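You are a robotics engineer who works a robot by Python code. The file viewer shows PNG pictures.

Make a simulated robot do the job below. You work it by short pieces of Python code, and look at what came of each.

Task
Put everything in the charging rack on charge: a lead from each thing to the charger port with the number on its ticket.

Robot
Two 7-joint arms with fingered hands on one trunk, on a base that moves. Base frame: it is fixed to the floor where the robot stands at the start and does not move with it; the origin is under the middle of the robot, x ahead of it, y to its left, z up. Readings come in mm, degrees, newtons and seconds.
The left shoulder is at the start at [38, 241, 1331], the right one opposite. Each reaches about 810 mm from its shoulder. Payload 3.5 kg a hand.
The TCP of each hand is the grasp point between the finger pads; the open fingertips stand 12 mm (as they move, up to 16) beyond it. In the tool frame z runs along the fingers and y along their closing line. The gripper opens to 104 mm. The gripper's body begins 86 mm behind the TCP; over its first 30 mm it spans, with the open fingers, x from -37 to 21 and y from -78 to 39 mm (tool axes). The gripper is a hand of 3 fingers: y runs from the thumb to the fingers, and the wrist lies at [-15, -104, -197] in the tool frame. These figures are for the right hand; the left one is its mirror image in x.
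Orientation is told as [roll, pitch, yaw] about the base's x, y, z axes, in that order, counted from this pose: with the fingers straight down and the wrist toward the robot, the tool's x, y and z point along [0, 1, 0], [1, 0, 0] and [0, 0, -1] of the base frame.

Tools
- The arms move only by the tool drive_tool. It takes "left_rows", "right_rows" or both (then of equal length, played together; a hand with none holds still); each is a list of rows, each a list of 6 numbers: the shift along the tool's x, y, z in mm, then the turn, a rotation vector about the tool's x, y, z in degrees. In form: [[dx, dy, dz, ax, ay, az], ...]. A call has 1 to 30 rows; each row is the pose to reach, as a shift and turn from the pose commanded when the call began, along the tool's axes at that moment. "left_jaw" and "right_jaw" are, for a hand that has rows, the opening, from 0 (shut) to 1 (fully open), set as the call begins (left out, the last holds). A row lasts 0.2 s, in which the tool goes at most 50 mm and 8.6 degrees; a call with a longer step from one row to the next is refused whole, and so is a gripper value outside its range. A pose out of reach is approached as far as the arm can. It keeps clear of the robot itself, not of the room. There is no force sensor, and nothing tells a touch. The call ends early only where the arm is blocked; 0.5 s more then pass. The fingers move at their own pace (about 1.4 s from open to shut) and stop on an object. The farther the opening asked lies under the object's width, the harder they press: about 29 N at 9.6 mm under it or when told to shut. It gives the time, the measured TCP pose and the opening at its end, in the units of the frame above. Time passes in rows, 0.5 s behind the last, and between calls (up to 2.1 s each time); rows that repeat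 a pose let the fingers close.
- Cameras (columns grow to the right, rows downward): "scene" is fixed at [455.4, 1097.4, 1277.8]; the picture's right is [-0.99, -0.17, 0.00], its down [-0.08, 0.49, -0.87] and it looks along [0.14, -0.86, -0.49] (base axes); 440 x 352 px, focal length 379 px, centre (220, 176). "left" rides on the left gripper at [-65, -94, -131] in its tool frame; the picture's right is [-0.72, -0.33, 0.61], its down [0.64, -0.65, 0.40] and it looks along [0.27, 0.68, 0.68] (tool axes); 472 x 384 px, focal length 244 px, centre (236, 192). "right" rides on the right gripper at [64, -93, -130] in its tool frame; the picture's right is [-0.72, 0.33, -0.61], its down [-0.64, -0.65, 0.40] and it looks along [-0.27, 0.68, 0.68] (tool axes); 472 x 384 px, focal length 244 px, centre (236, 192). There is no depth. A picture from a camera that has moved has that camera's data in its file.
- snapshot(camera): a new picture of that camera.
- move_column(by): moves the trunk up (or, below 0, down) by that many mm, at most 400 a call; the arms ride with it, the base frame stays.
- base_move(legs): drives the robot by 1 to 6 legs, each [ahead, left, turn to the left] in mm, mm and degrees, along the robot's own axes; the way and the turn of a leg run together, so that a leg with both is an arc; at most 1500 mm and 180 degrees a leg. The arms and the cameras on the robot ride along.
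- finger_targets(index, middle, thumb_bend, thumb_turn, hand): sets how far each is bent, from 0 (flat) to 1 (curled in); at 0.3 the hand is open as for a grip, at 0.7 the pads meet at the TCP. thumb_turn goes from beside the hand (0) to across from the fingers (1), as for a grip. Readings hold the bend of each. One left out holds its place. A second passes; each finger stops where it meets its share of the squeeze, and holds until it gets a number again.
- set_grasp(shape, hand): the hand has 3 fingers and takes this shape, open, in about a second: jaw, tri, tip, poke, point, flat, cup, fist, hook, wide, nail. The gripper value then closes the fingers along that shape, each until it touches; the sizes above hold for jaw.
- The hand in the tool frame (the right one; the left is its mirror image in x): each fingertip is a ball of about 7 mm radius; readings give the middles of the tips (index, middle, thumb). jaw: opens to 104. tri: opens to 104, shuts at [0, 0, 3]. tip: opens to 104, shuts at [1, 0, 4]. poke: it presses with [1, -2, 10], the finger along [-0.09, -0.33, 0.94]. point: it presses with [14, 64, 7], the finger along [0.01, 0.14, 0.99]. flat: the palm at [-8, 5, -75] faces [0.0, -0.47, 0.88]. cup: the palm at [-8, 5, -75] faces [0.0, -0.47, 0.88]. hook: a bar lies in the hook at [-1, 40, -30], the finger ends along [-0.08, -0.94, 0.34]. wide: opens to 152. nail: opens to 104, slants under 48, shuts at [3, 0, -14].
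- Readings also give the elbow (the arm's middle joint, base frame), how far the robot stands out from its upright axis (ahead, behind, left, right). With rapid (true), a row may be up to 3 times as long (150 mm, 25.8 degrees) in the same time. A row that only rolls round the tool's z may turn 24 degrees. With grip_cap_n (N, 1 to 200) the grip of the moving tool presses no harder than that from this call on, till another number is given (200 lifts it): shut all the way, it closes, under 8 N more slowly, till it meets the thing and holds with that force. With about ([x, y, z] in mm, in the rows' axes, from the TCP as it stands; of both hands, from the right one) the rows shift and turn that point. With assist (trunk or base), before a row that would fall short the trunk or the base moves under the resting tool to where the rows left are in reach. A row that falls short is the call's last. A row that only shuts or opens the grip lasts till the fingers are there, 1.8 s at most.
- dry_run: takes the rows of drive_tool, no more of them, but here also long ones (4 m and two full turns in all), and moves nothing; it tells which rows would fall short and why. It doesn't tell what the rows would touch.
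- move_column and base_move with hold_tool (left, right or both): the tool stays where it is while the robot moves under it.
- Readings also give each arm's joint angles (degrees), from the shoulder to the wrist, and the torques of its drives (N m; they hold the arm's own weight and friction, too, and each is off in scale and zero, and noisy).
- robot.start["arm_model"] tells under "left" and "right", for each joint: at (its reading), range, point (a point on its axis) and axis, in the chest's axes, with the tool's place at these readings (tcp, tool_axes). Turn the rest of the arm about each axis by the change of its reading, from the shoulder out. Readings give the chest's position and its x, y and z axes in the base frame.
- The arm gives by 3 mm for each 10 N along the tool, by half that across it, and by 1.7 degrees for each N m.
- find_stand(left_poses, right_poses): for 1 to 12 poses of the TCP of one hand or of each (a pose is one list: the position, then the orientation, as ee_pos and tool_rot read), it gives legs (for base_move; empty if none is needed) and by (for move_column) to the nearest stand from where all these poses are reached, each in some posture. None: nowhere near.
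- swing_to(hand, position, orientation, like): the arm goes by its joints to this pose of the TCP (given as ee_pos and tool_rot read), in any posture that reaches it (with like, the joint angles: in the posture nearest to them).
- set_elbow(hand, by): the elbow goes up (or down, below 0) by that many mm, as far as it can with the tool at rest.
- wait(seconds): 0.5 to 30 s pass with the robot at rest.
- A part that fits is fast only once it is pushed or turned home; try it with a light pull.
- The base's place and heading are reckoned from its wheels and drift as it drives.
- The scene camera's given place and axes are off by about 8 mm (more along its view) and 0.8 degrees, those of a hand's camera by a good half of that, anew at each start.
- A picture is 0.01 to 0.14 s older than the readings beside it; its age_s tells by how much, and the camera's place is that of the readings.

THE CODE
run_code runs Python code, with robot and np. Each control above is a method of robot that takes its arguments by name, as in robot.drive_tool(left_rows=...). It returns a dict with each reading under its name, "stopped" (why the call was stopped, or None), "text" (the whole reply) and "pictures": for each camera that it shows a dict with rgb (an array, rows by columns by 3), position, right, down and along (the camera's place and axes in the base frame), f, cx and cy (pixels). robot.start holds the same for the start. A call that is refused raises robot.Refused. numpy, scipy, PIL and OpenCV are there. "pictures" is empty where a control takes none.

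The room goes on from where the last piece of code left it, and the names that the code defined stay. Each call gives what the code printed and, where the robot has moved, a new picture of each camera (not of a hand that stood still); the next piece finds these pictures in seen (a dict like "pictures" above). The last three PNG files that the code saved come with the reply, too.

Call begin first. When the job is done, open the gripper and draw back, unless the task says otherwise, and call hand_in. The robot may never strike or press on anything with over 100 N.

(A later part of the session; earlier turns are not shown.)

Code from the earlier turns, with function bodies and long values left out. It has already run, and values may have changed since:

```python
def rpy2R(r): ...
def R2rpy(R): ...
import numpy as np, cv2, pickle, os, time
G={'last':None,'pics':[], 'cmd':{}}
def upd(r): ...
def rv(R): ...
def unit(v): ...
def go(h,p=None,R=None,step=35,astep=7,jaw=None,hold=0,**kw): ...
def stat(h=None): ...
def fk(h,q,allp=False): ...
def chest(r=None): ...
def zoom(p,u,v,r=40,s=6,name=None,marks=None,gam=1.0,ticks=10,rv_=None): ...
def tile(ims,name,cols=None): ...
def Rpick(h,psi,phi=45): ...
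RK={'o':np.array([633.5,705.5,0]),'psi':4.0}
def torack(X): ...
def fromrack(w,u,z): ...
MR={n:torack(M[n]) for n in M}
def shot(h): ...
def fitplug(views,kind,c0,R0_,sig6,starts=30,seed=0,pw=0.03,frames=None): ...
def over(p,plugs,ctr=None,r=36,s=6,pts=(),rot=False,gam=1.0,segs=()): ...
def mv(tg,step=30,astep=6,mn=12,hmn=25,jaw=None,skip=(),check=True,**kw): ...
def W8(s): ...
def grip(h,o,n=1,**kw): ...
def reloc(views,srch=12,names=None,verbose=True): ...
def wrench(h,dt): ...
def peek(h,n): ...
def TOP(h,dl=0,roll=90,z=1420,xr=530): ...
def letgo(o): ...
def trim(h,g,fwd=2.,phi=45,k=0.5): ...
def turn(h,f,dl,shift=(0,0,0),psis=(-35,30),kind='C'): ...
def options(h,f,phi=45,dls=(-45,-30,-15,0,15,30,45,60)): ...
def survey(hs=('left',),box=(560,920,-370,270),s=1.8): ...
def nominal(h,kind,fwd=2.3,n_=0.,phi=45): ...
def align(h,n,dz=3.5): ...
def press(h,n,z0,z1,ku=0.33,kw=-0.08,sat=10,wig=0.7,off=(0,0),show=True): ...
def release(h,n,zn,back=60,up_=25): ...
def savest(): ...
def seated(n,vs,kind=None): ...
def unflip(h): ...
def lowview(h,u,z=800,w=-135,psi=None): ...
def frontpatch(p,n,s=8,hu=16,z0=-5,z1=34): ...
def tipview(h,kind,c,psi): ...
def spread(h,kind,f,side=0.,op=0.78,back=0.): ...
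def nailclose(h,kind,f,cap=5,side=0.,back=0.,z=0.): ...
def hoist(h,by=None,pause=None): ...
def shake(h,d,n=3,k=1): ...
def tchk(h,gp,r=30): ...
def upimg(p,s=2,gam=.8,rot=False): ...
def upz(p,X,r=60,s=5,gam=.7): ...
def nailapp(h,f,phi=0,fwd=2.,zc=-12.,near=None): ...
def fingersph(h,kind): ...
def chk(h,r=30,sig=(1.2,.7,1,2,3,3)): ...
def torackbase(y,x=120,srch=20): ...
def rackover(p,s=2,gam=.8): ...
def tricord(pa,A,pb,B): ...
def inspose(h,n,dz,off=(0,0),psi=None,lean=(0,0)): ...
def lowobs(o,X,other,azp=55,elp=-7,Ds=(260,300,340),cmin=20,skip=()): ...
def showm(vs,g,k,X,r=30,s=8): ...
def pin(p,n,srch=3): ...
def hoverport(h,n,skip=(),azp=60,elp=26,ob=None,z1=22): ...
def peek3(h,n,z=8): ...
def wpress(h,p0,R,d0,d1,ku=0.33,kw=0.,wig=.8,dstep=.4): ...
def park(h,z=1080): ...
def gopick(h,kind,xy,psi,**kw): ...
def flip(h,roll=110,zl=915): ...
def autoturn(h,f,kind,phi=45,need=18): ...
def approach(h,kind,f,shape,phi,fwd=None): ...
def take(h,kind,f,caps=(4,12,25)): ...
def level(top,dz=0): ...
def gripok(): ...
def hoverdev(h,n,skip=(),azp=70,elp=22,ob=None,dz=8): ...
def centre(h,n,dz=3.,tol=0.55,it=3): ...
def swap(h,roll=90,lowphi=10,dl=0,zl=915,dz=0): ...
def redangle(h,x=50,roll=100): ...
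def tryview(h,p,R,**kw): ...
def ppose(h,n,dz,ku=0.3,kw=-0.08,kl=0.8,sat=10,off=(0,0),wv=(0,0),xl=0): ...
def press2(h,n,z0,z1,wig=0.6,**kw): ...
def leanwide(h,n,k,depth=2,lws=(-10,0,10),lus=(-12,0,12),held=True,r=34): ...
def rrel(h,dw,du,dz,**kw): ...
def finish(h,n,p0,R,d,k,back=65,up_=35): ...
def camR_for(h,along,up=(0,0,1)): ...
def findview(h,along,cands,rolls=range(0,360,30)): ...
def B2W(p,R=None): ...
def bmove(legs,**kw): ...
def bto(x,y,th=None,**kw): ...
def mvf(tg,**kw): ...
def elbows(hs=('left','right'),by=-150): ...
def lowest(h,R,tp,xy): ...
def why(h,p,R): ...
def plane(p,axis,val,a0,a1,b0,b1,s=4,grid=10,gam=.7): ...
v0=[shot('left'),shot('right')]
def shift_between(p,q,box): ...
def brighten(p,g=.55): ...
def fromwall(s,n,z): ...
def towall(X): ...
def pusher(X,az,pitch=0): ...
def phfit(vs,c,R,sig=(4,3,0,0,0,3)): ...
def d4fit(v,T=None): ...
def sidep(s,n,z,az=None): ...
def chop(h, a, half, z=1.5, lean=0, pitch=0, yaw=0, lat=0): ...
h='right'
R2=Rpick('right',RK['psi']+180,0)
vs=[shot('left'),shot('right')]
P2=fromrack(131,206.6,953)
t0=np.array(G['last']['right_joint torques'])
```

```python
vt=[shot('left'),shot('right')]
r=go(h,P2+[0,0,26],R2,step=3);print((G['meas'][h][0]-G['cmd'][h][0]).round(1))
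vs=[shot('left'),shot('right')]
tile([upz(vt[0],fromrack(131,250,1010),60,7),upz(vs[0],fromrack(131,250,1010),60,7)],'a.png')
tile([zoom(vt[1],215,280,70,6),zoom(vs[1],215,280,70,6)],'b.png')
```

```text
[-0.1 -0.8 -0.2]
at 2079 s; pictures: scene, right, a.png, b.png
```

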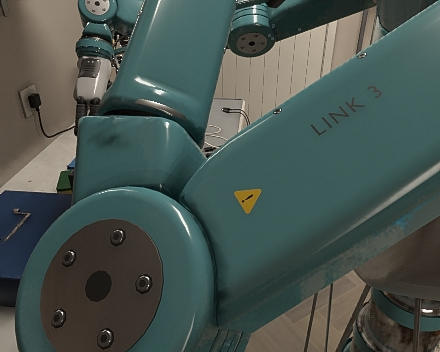

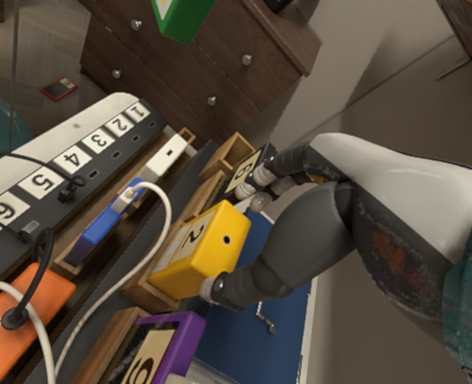

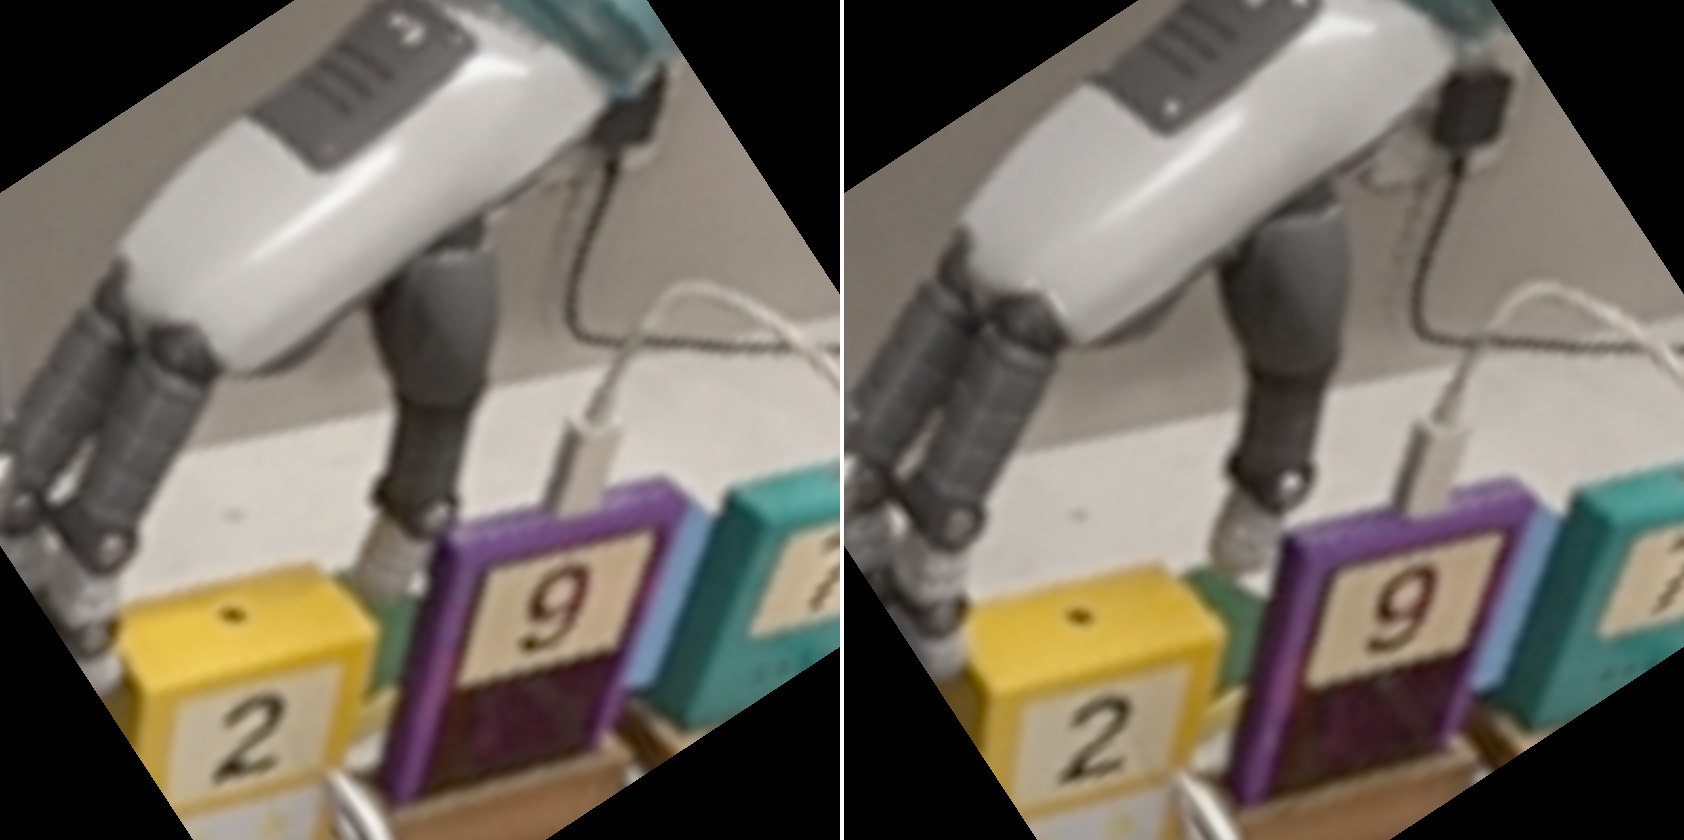

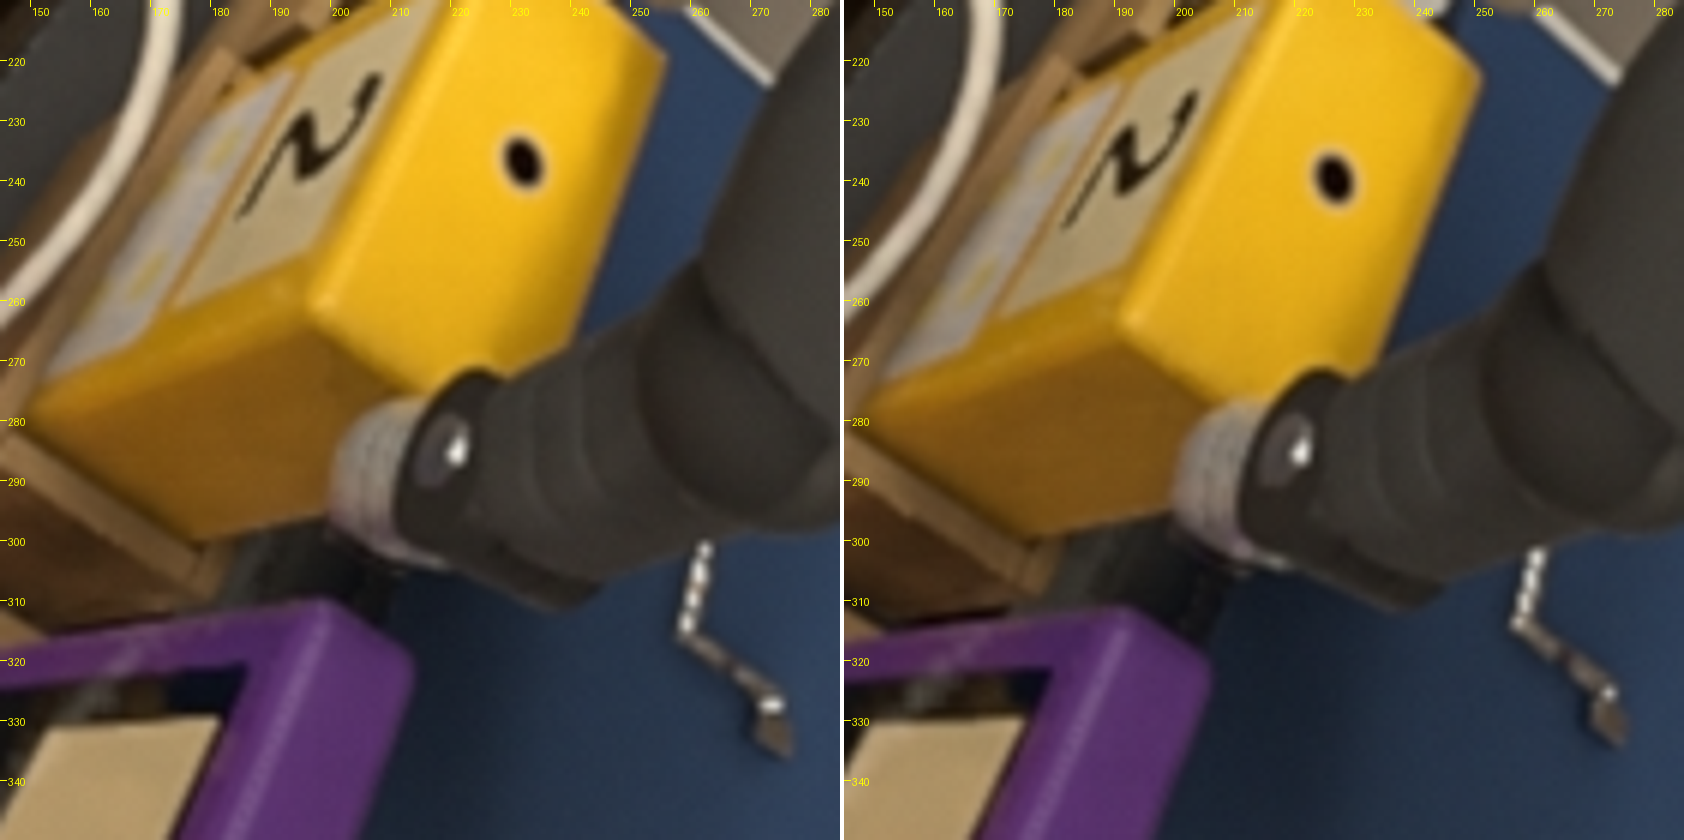

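```python
tile([upz(vt[0],fromrack(131,158,975),26,16,gam=.55),upz(vs[0],fromrack(131,158,975),26,16,gam=.55)],'a.png')
tile([zoom(vt[1],250,180,36,11,gam=.55),zoom(vs[1],250,180,36,11,gam=.55)],'b.png')
plane(vs[0],'w',124,60,280,880,1020,5,10).save('c.png');print(MR['d6'],MR['d9'],MR['d2'])
```

```text
[130.93 110.7  974.93] [130.96 302.59 974.96] [130.94 206.59 964.98]
at 2079 s; pictures: a.png, b.png, c.png
```

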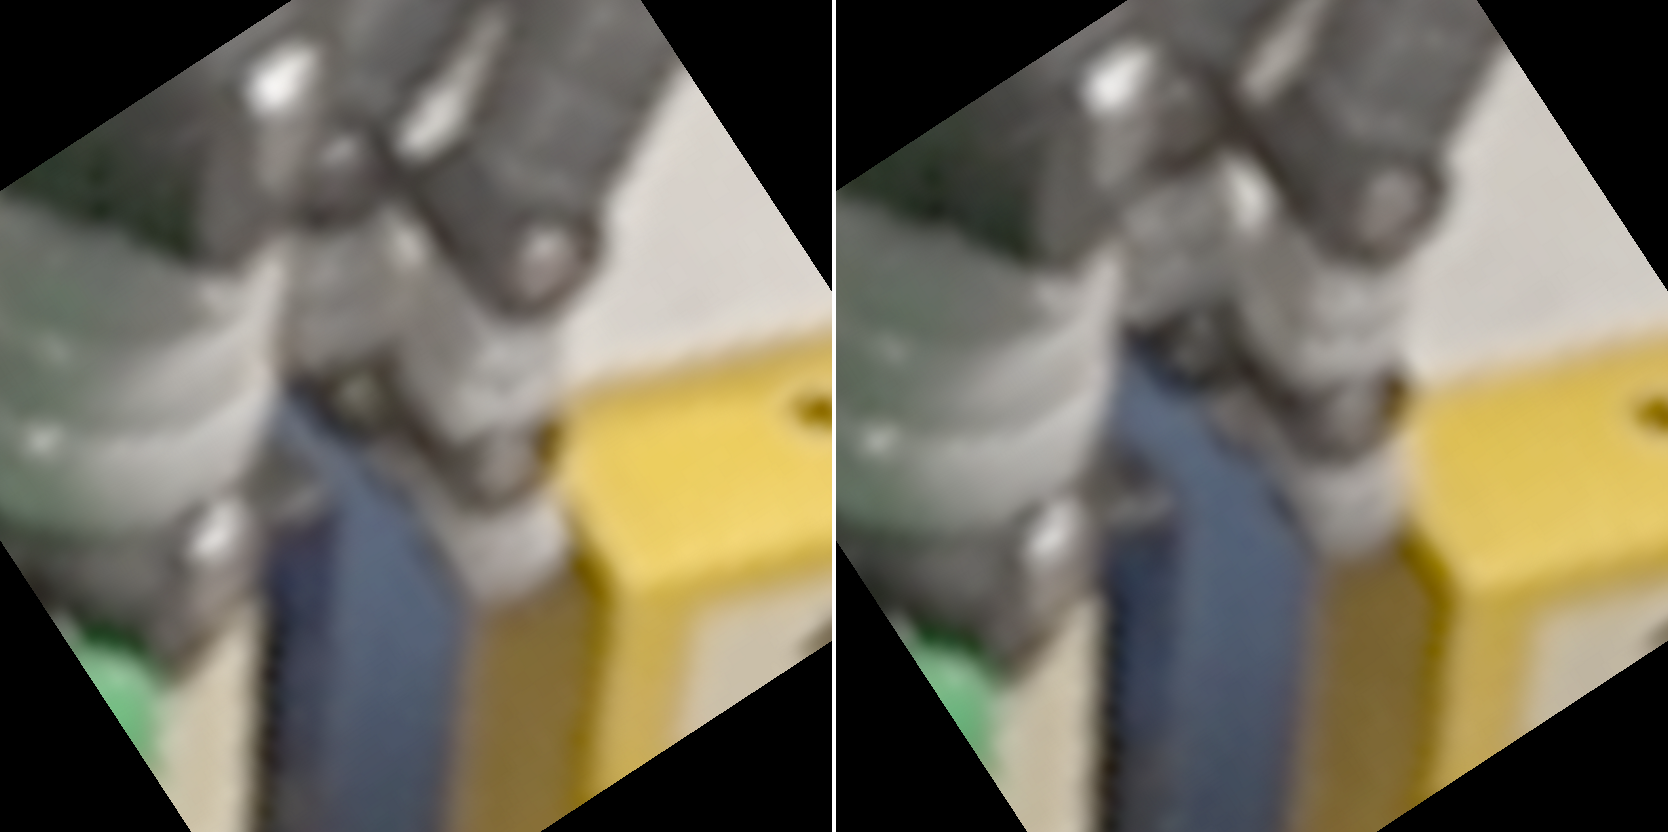

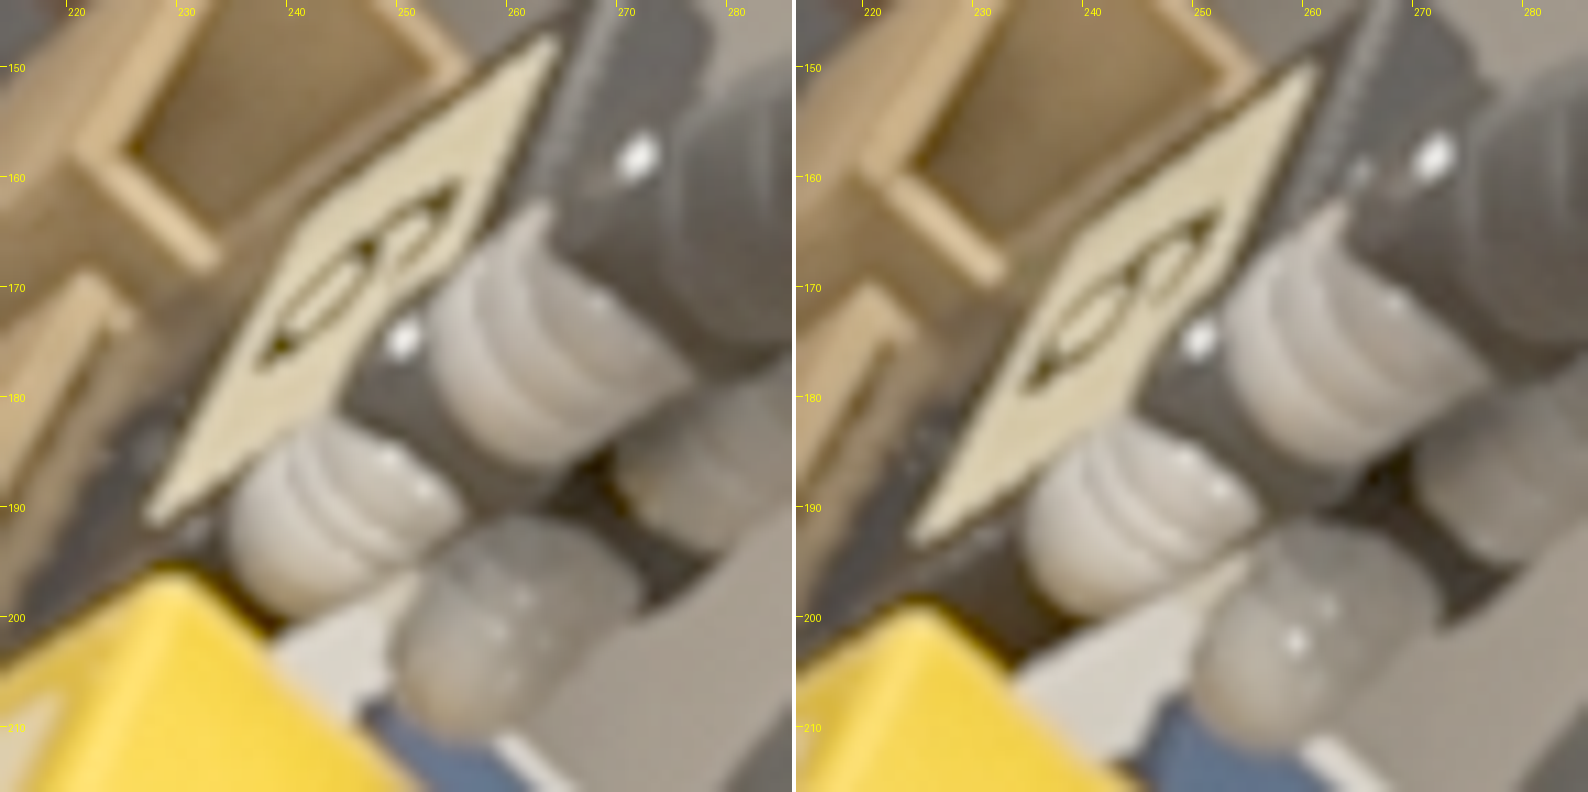

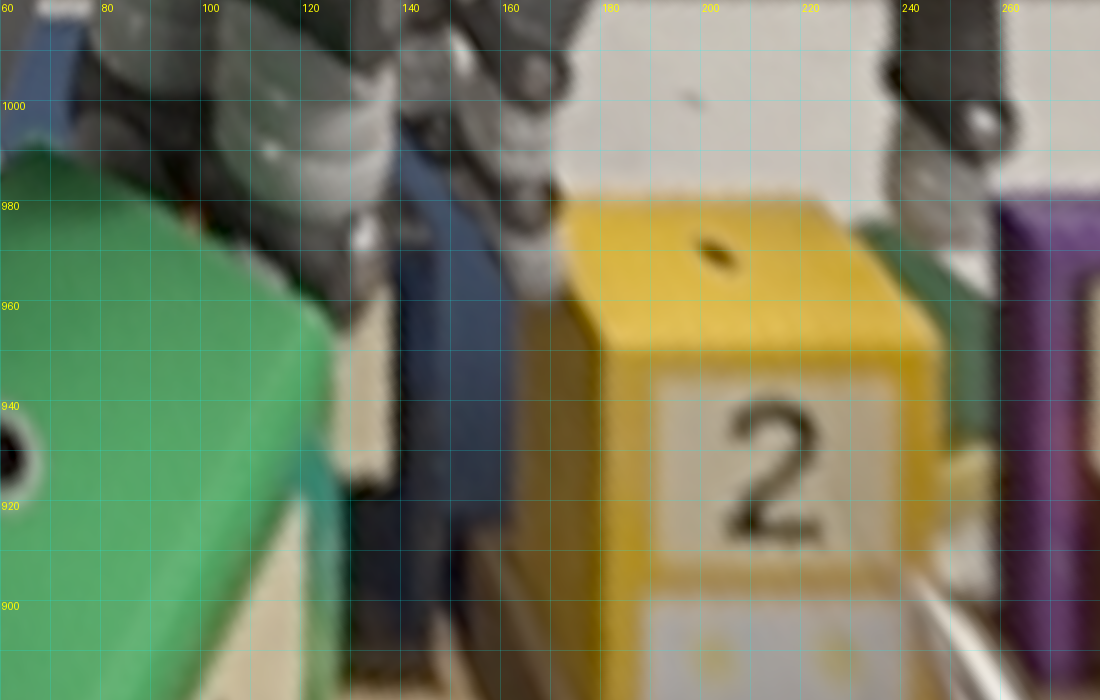

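```python
print(G['last']['right_elbow'],G['last']['left_elbow'],torack(G['last']['right_elbow']))
def avgt(h,n=3): 
    return np.mean([np.array(W8(.5)[h+'_joint torques']) for i in range(n)],0)
go(h,P2+[0,0,23],R2,step=3);t0=avgt(h)
for dz in (20,17,15):
    r=go(h,P2+[0,0,dz],R2,step=1.5);t=avgt(h);print(dz,(G['meas'][h][0]-G['cmd'][h][0]).round(1),rv(G['meas'][h][1]@R2.T).round(2),(t-t0).round(2),wrench(h,t-t0).round(1),r['right_fingertips'],r['text'][:0])
def wrench6(h,dt):
    c,C=chest();q=G['last'][h+'_joint angles'];pp,RR,pts,axs=fk(h,q,True)
    J=np.array([np.r_[np.cross(a,pp-t)/1000,a] for a,t in zip(axs,pts)]);w=-np.linalg.lstsq(J,dt,rcond=None)[0];return C@w[:3],C@w[3:]
F,M=wrench6(h,t-t0);print(F,M,'line point (tool)',R2.T@(np.cross(F,M)/(F@F)*1000),'dir',R2.T@unit(F))
go(h,P2+[0,0,26],R2,step=3)
```

```text
[537.3, 356.7, 1150.6] [482.4, 997.6, 1120.9] [-126.78  370.03 1150.71]
20 [ 0.9  0.8 -1.3] [-0.36 -0.35  0.11] [-0.12 -0.   -0.   -0.06 -0.   -0.01  0.  ] [ 0.  -0.   0.2] [[9.0, 43.0, 3.4], [-8.2, 42.8, 4.5], [-0.1, -44.5, 3.3]] 
17 [-0.3 -0.7  0.8] [ 0.15 -0.38 -0.1 ] [-1.47 -0.93 -0.74 -0.2  -0.02 -0.03  0.02] [ 0.6 -1.7  2.6] [[9.0, 43.0, 3.4], [-9.7, 43.2, 4.1], [-0.1, -44.5, 3.3]] 
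15 [-0.2 -1.2 -0.6] [-0.06 -0.31  0.01] [-0.65 -1.39 -0.54  0.09  0.33 -0.25  0.  ] [ 1.7 -1.9  0.6] [[9.0, 43.0, 3.4], [-9.4, 43.1, 4.0], [-0.1, -44.5, 3.3]] 
[-0.48 -2.31  0.79] [ 0.24 -0.41 -0.32] line point (tool) [-170.73  -16.73 -120.07] dir [ 0.31 -0.9  -0.32]
at 2089 s; pictures: scene
```

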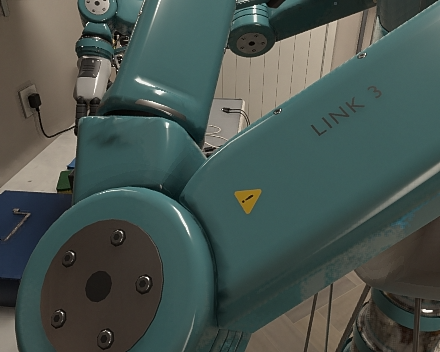

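```python
P2b=fromrack(131,208.1,953)
go(h,P2b+[0,0,22],R2,step=2);t0=avgt(h,2)
for dz in (17,13,9,5,0.5):
    r=go(h,P2b+[0,0,dz],R2,step=2);dt=np.array(r['right_joint torques'])-t0;F=wrench(h,dt);e=G['meas'][h][0]-G['cmd'][h][0];print(dz,e.round(1),F.round(0),dt.round(1),r['right_fingertips'])
    if e[2]>2.8 or F[2]>7: print('touch');break
vs=[shot('left'),shot('right')]
tile([plane(vs[0],'w',124,120,280,900,1020,5,10),zoom(vs[1],225,235,80,4,gam=.7)],'a.png')
```

```text
17 [-1.  -0.3  0.9] [-0. -0.  0.] [-0.1 -0.2 -0.1 -0.2  0.   0.  -0. ] [[9.0, 43.0, 3.4], [-9.4, 43.1, 4.0], [-0.1, -44.5, 3.3]]
13 [ 0.8 -1.3  0.4] [ 1. -1.  1.] [-0.9 -0.8 -0.2  0.2  0.2 -0.  -0. ] [[9.0, 43.0, 3.4], [-8.8, 42.0, 4.2], [-0.1, -44.5, 3.3]]
9 [ 1.1  0.4 -0.7] [ 0. -1.  1.] [-0.7 -0.9 -0.4 -0.   0.1 -0.  -0. ] [[9.0, 43.0, 3.4], [-8.5, 43.2, 4.6], [-0.1, -44.5, 3.3]]
5 [ 1.5 -1.  -0.8] [ 1. -2.  1.] [-0.6 -1.4 -0.7 -0.1  0.2 -0.2 -0.1] [[9.0, 43.0, 3.4], [-10.0, 43.4, 3.7], [-0.1, -44.5, 3.3]]
0.5 [ 0.6 -0.1  0.1] [ 2. -2.  2.] [-1.6 -1.4 -0.8 -0.2  0.2 -0.4 -0.1] [[9.0, 43.0, 3.4], [-10.8, 43.7, 3.1], [-0.1, -44.5, 3.3]]
at 2096 s; pictures: scene, right, a.png
```

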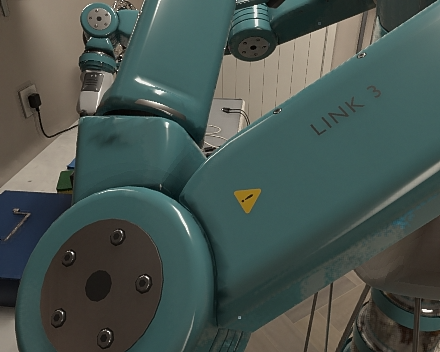

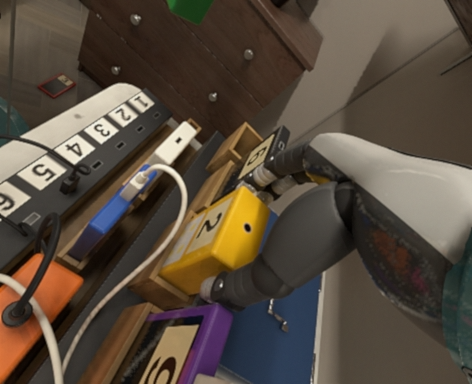

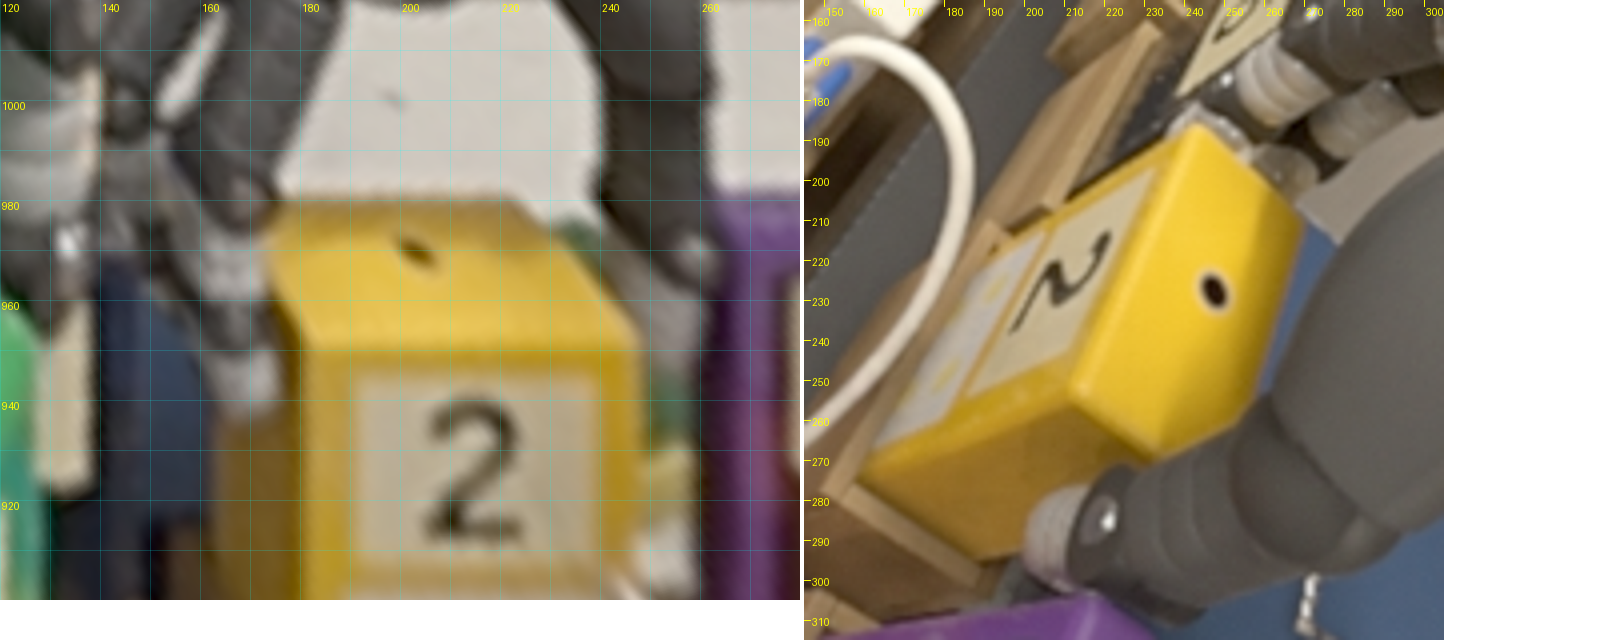

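```python
grip(h,65/104,grip_cap_n=6);go(h,P2+[0,0,0.5],R2,step=1)
for cap in (6,15,29):
    r=grip(h,0.0,grip_cap_n=cap);W8(.5);print(cap,G['last']['right_opening'],G['last']['right_fingertips'],(G['meas'][h][0]-G['cmd'][h][0]).round(1))
v0=[shot('left'),shot('right')];REF2={'v0':v0}
t0=np.array(G['last']['right_joint torques'])
for dz in (5,15):
    r=go(h,P2+[0,0,dz],R2,step=3);F=wrench(h,np.array(r['right_joint torques'])-t0);print(dz,(G['meas'][h][0]-G['cmd'][h][0]).round(1),F.round(1),r['right_fingertips'])
W8(20);vs=[shot('left'),shot('right')];print(G['last']['right_fingertips'],shift_between(v0[1],vs[1],(190,205,255,265)))
tile([upz(v0[0],fromrack(131,206,970),60,6),upz(vs[0],fromrack(131,206,970),60,6)],'a.png')
```

```text
6 62.2 [[8.9, 38.4, 3.9], [-9.4, 37.9, 3.4], [0.3, -39.2, 2.8]] [-0.3 -0.1  0.2]
15 60.3 [[7.5, 36.9, 4.0], [-9.1, 37.1, 4.8], [0.0, -38.8, 3.7]] [-0.4  0.   0. ]
29 55.1 [[9.6, 37.0, 4.5], [-9.1, 37.1, 4.8], [0.5, -38.1, 2.8]] [-0.5 -0.1  0.1]
5 [ 1.  -0.4 -2.1] [-0.1  1.  -2.9] [[9.6, 37.0, 4.5], [-9.1, 37.1, 4.8], [0.5, -38.1, 2.8]]
15 [ 0.7 -0.1 -0.5] [-0.3  0.3 -2.6] [[9.6, 37.0, 4.5], [-9.1, 37.1, 4.8], [0.5, -38.1, 2.8]]
[[9.6, 37.0, 4.5], [-7.8, 36.8, 4.3], [0.8, -38.2, 2.8]] (0.967, array([-0.54, -0.35]))
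at 2123 s; pictures: scene, right, a.png
```

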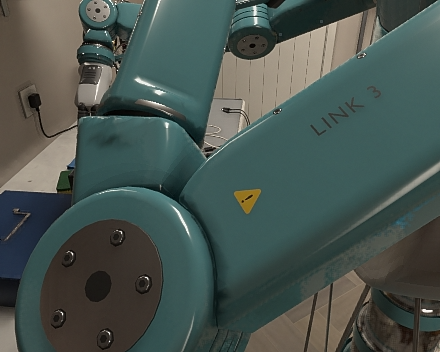

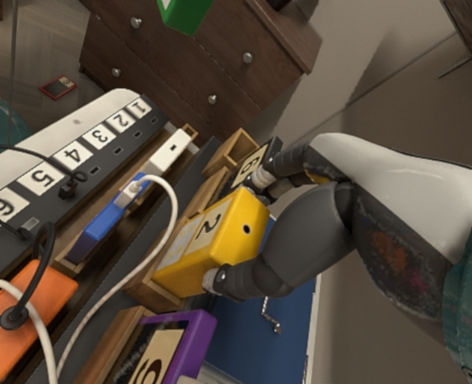

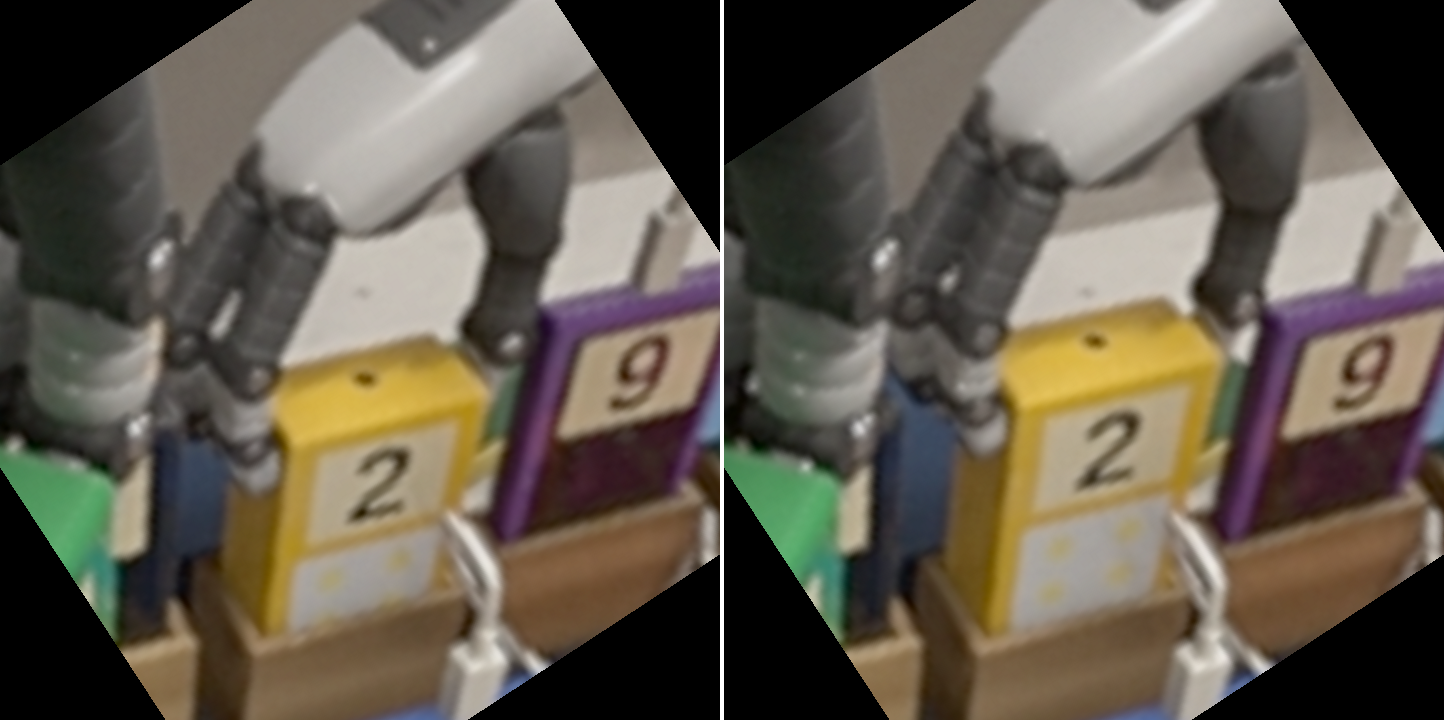

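```python
open('/workdir/notes.txt','a').write('borrowed d2 (right tri, TCP rack(131,206.6,953.5), R2=Rpick(right,psi+180,0)); finger backs brush d6: shift +1.5u when opening.\n')
for dz in (40,70,95):
    r=go(h,P2+[0,0,dz],R2,step=5);F=wrench(h,np.array(r['right_joint torques'])-t0);print(dz,(G['meas'][h][0]-G['cmd'][h][0]).round(1),F.round(1),r['right_fingertips'])
G['contact'][h]=False;REF2['up']=[shot('left'),shot('right')];REF2['upT']=torack(G['cmd'][h][0])
go(h,P2+[0,0,200],R2,step=8);v=shot('left')
def d4fit(v,T,h='left'):
    R0=np.array([[0,0,1.],[0,1,0],[-1,0,0]]).T
    g=fitplug([v],'D4',T[0]+T[1]@np.array([0,0,57.]),T[1]@R0,(1.5,1,1,1.5,1.5,1.5),10,pw=0.03)
    print(h,'unit in hand: bottom',(T[1].T@(g[0]+70*g[1][:,0]-T[0])).round(1),'axis',(T[1].T@g[1][:,0]).round(3),'wide',(T[1].T@g[1][:,1]).round(3),g[2]);return g
g2=d4fit(v,G['cmd']['right']);over(v,[('D4',g2[0],g2[1])],r=70,s=5).save('a.png')
bto(70,640)
mvf({'right':[(B2W([500,-150,1130]),rpy2R([0,0,60])),B2W([360,-200,1000],rpy2R([0,0,15]))],'left':[B2W([400,220,1060],rpy2R([0,0,-20])),B2W([360,200,1000],rpy2R([0,0,-15]))]},step=15,astep=4)
elbows();stat()
```

```text
40 [ 1.6 -0.8 -0.3] [-0.2  0.4 -3.6] [[9.6, 37.0, 4.5], [-7.8, 36.8, 4.3], [-0.9, -37.5, 2.7]]
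70 [ 0.3 -0.2  0.5] [-1.4  0.1 -2.6] [[9.6, 37.0, 4.5], [-7.8, 36.8, 4.3], [-0.2, -38.2, 3.0]]
95 [-0.4  0.2 -0.9] [-0.9  0.3 -2.9] [[9.6, 37.0, 4.5], [-7.8, 36.8, 4.3], [-0.2, -38.2, 3.0]]
left unit in hand: bottom [  0.4  -2.6 130.3] axis [-0.01 -0.02  1.  ] wide [-0.01  1.    0.02] 3.13
Traceback (most recent call last):
  File "code313", line 12, in <module>
    mvf({'right':[(B2W([500,-150,1130]),rpy2R([0,0,60])),B2W([360,-200,1000],rpy2R([0,0,15]))],'left':[B2W([400,220,1060],rpy2R([0,0,-20])),B2W([360,200,1000],rpy2R([0,0,-15]))]},step=15,astep=4)
    ~~~^^^^^^^^^^^^^^^^^^^^^^^^^^^^^^^^^^^^^^^^^^^^^^^^^^^^^^^^^^^^^^^^^^^^^^^^^^^^^^^^^^^^^^^^^^^^^^^^^^^^^^^^^^^^^^^^^^^^^^^^^^^^^^^^^^^^^^^^^^^^^^^^^^^^^^^^^^^^^^^^^^^^^^^^^^^^^^^^^^^^^^^^^^^^
Exception: dry: left hand would fall short: row 23, 24 (row 23: joint 4 at its end (1 is at the shoulder); short by 6.0 mm and 0.0 degrees; the last pose is in reach with the trunk moved by 50.0 mm; with assist the robot looks for a place from which the rows are in reach)
at 2132 s; pictures: scene, right, left, a.png
```

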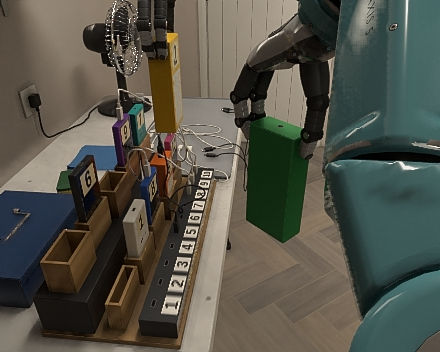

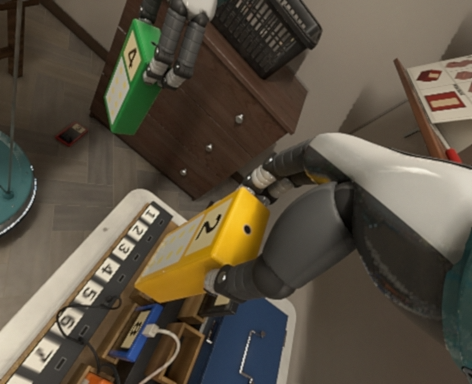

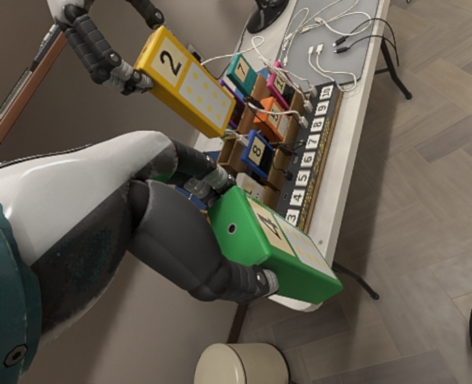

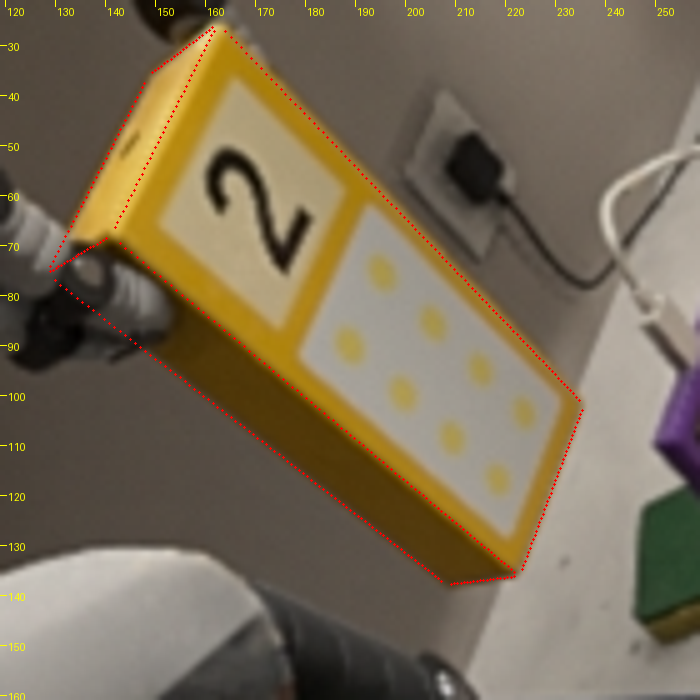

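```python
mvf({'right':[(B2W([500,-150,1130]),rpy2R([0,0,60])),B2W([390,-170,1010],rpy2R([0,0,35])),B2W([350,-170,900],rpy2R([0,0,35]))],'left':[B2W([430,190,1060],rpy2R([0,0,-30])),B2W([390,170,1010],rpy2R([0,0,-35])),B2W([350,170,900],rpy2R([0,0,-35]))]},step=15,astep=4)
elbows()
bto(130,780,50);bto(140,790,101)
stat();a=shot('left');b=shot('right');upimg(a,2,rot=True).save('a.png');upimg(b,2,rot=True).save('b.png')
```

```text
out [418.0, 240.0, 343.0, 345.0] [93.1, 933.3, 977.8] [101.4, 351.0, 976.0]
left [ -95.4 1104.7  900.9] [-0.1 -0.1 66.5] open 51.7 err [0. 0. 0.] [0. 0. 0.] q [ -5.  10.  -5. 132.  24. -86. -19.]
right [ 237.5 1170.5  901.4] [  0.2  -0.1 136.4] open 52.2 err [0. 0. 0.] [0. 0. 0.] q [ -5.  10.  -5. 132.  25. -87. -19.]
base [138.8, 788.9, 100.9] chest [132.3, 820.8, 1276.6] [-0.1907, 0.9785, -0.0783] out [418.0, 240.0, 344.0, 346.0] t 2148.5
at 2148 s; pictures: scene, right, left, a.png, b.png
```

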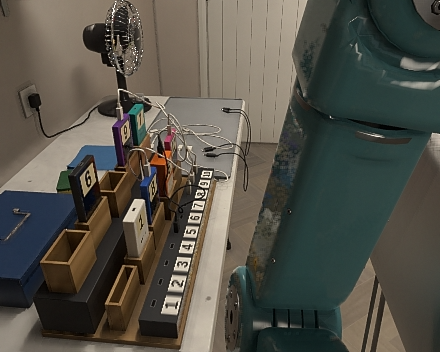

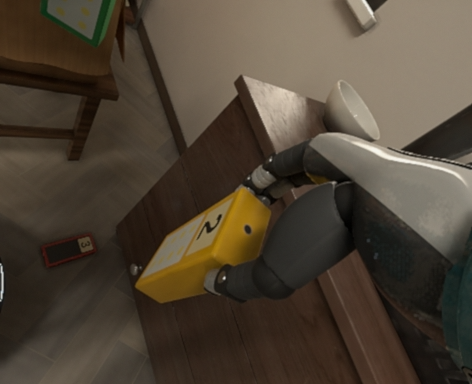

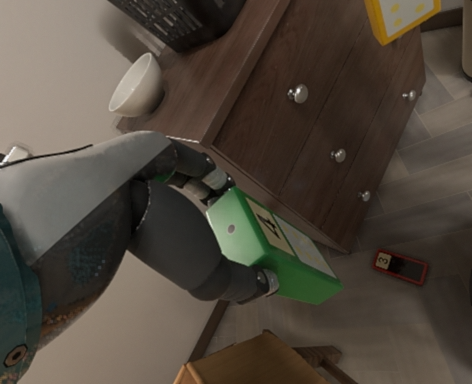

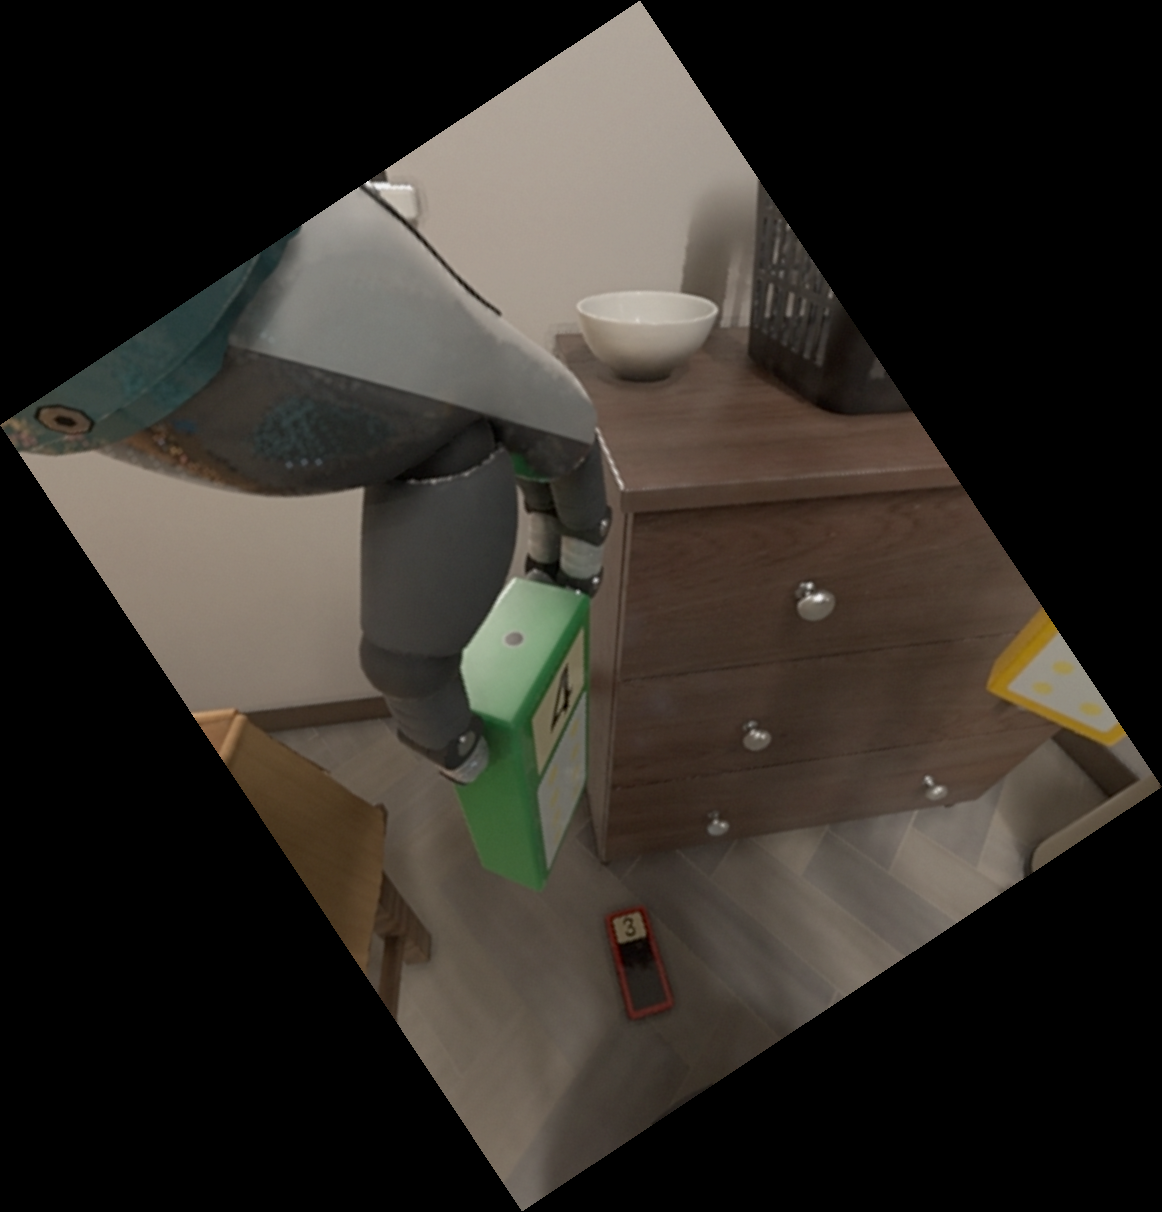

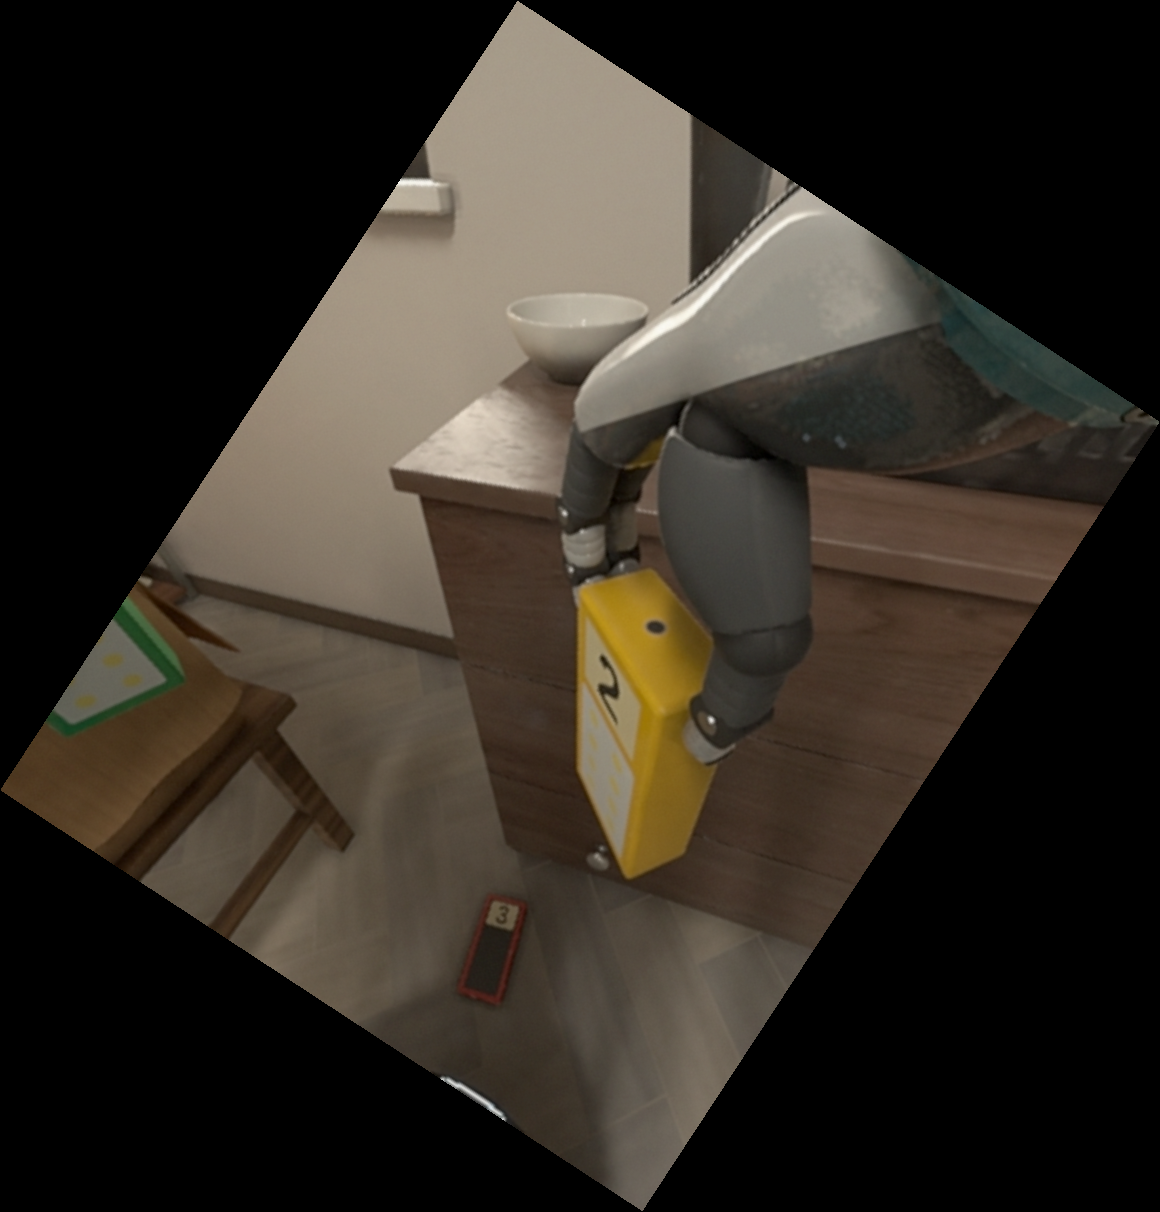

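```python
mvf({'right':B2W([400,-150,930],rpy2R([0,0,85]))},step=15,astep=4);b2=shot('right')
mvf({'right':B2W([400,-150,780],rpy2R([0,0,85]))},step=15,astep=4);b3=shot('right')
tile([zoom(p,236,192,236,2,gam=.6,ticks=20,rv_=192) for p in (b2,b3)],'a.png');zoom(b,100,100,100,4,gam=.6,ticks=10).save('b.png')
```

```text
at 2154 s; pictures: scene, right, a.png, b.png
```

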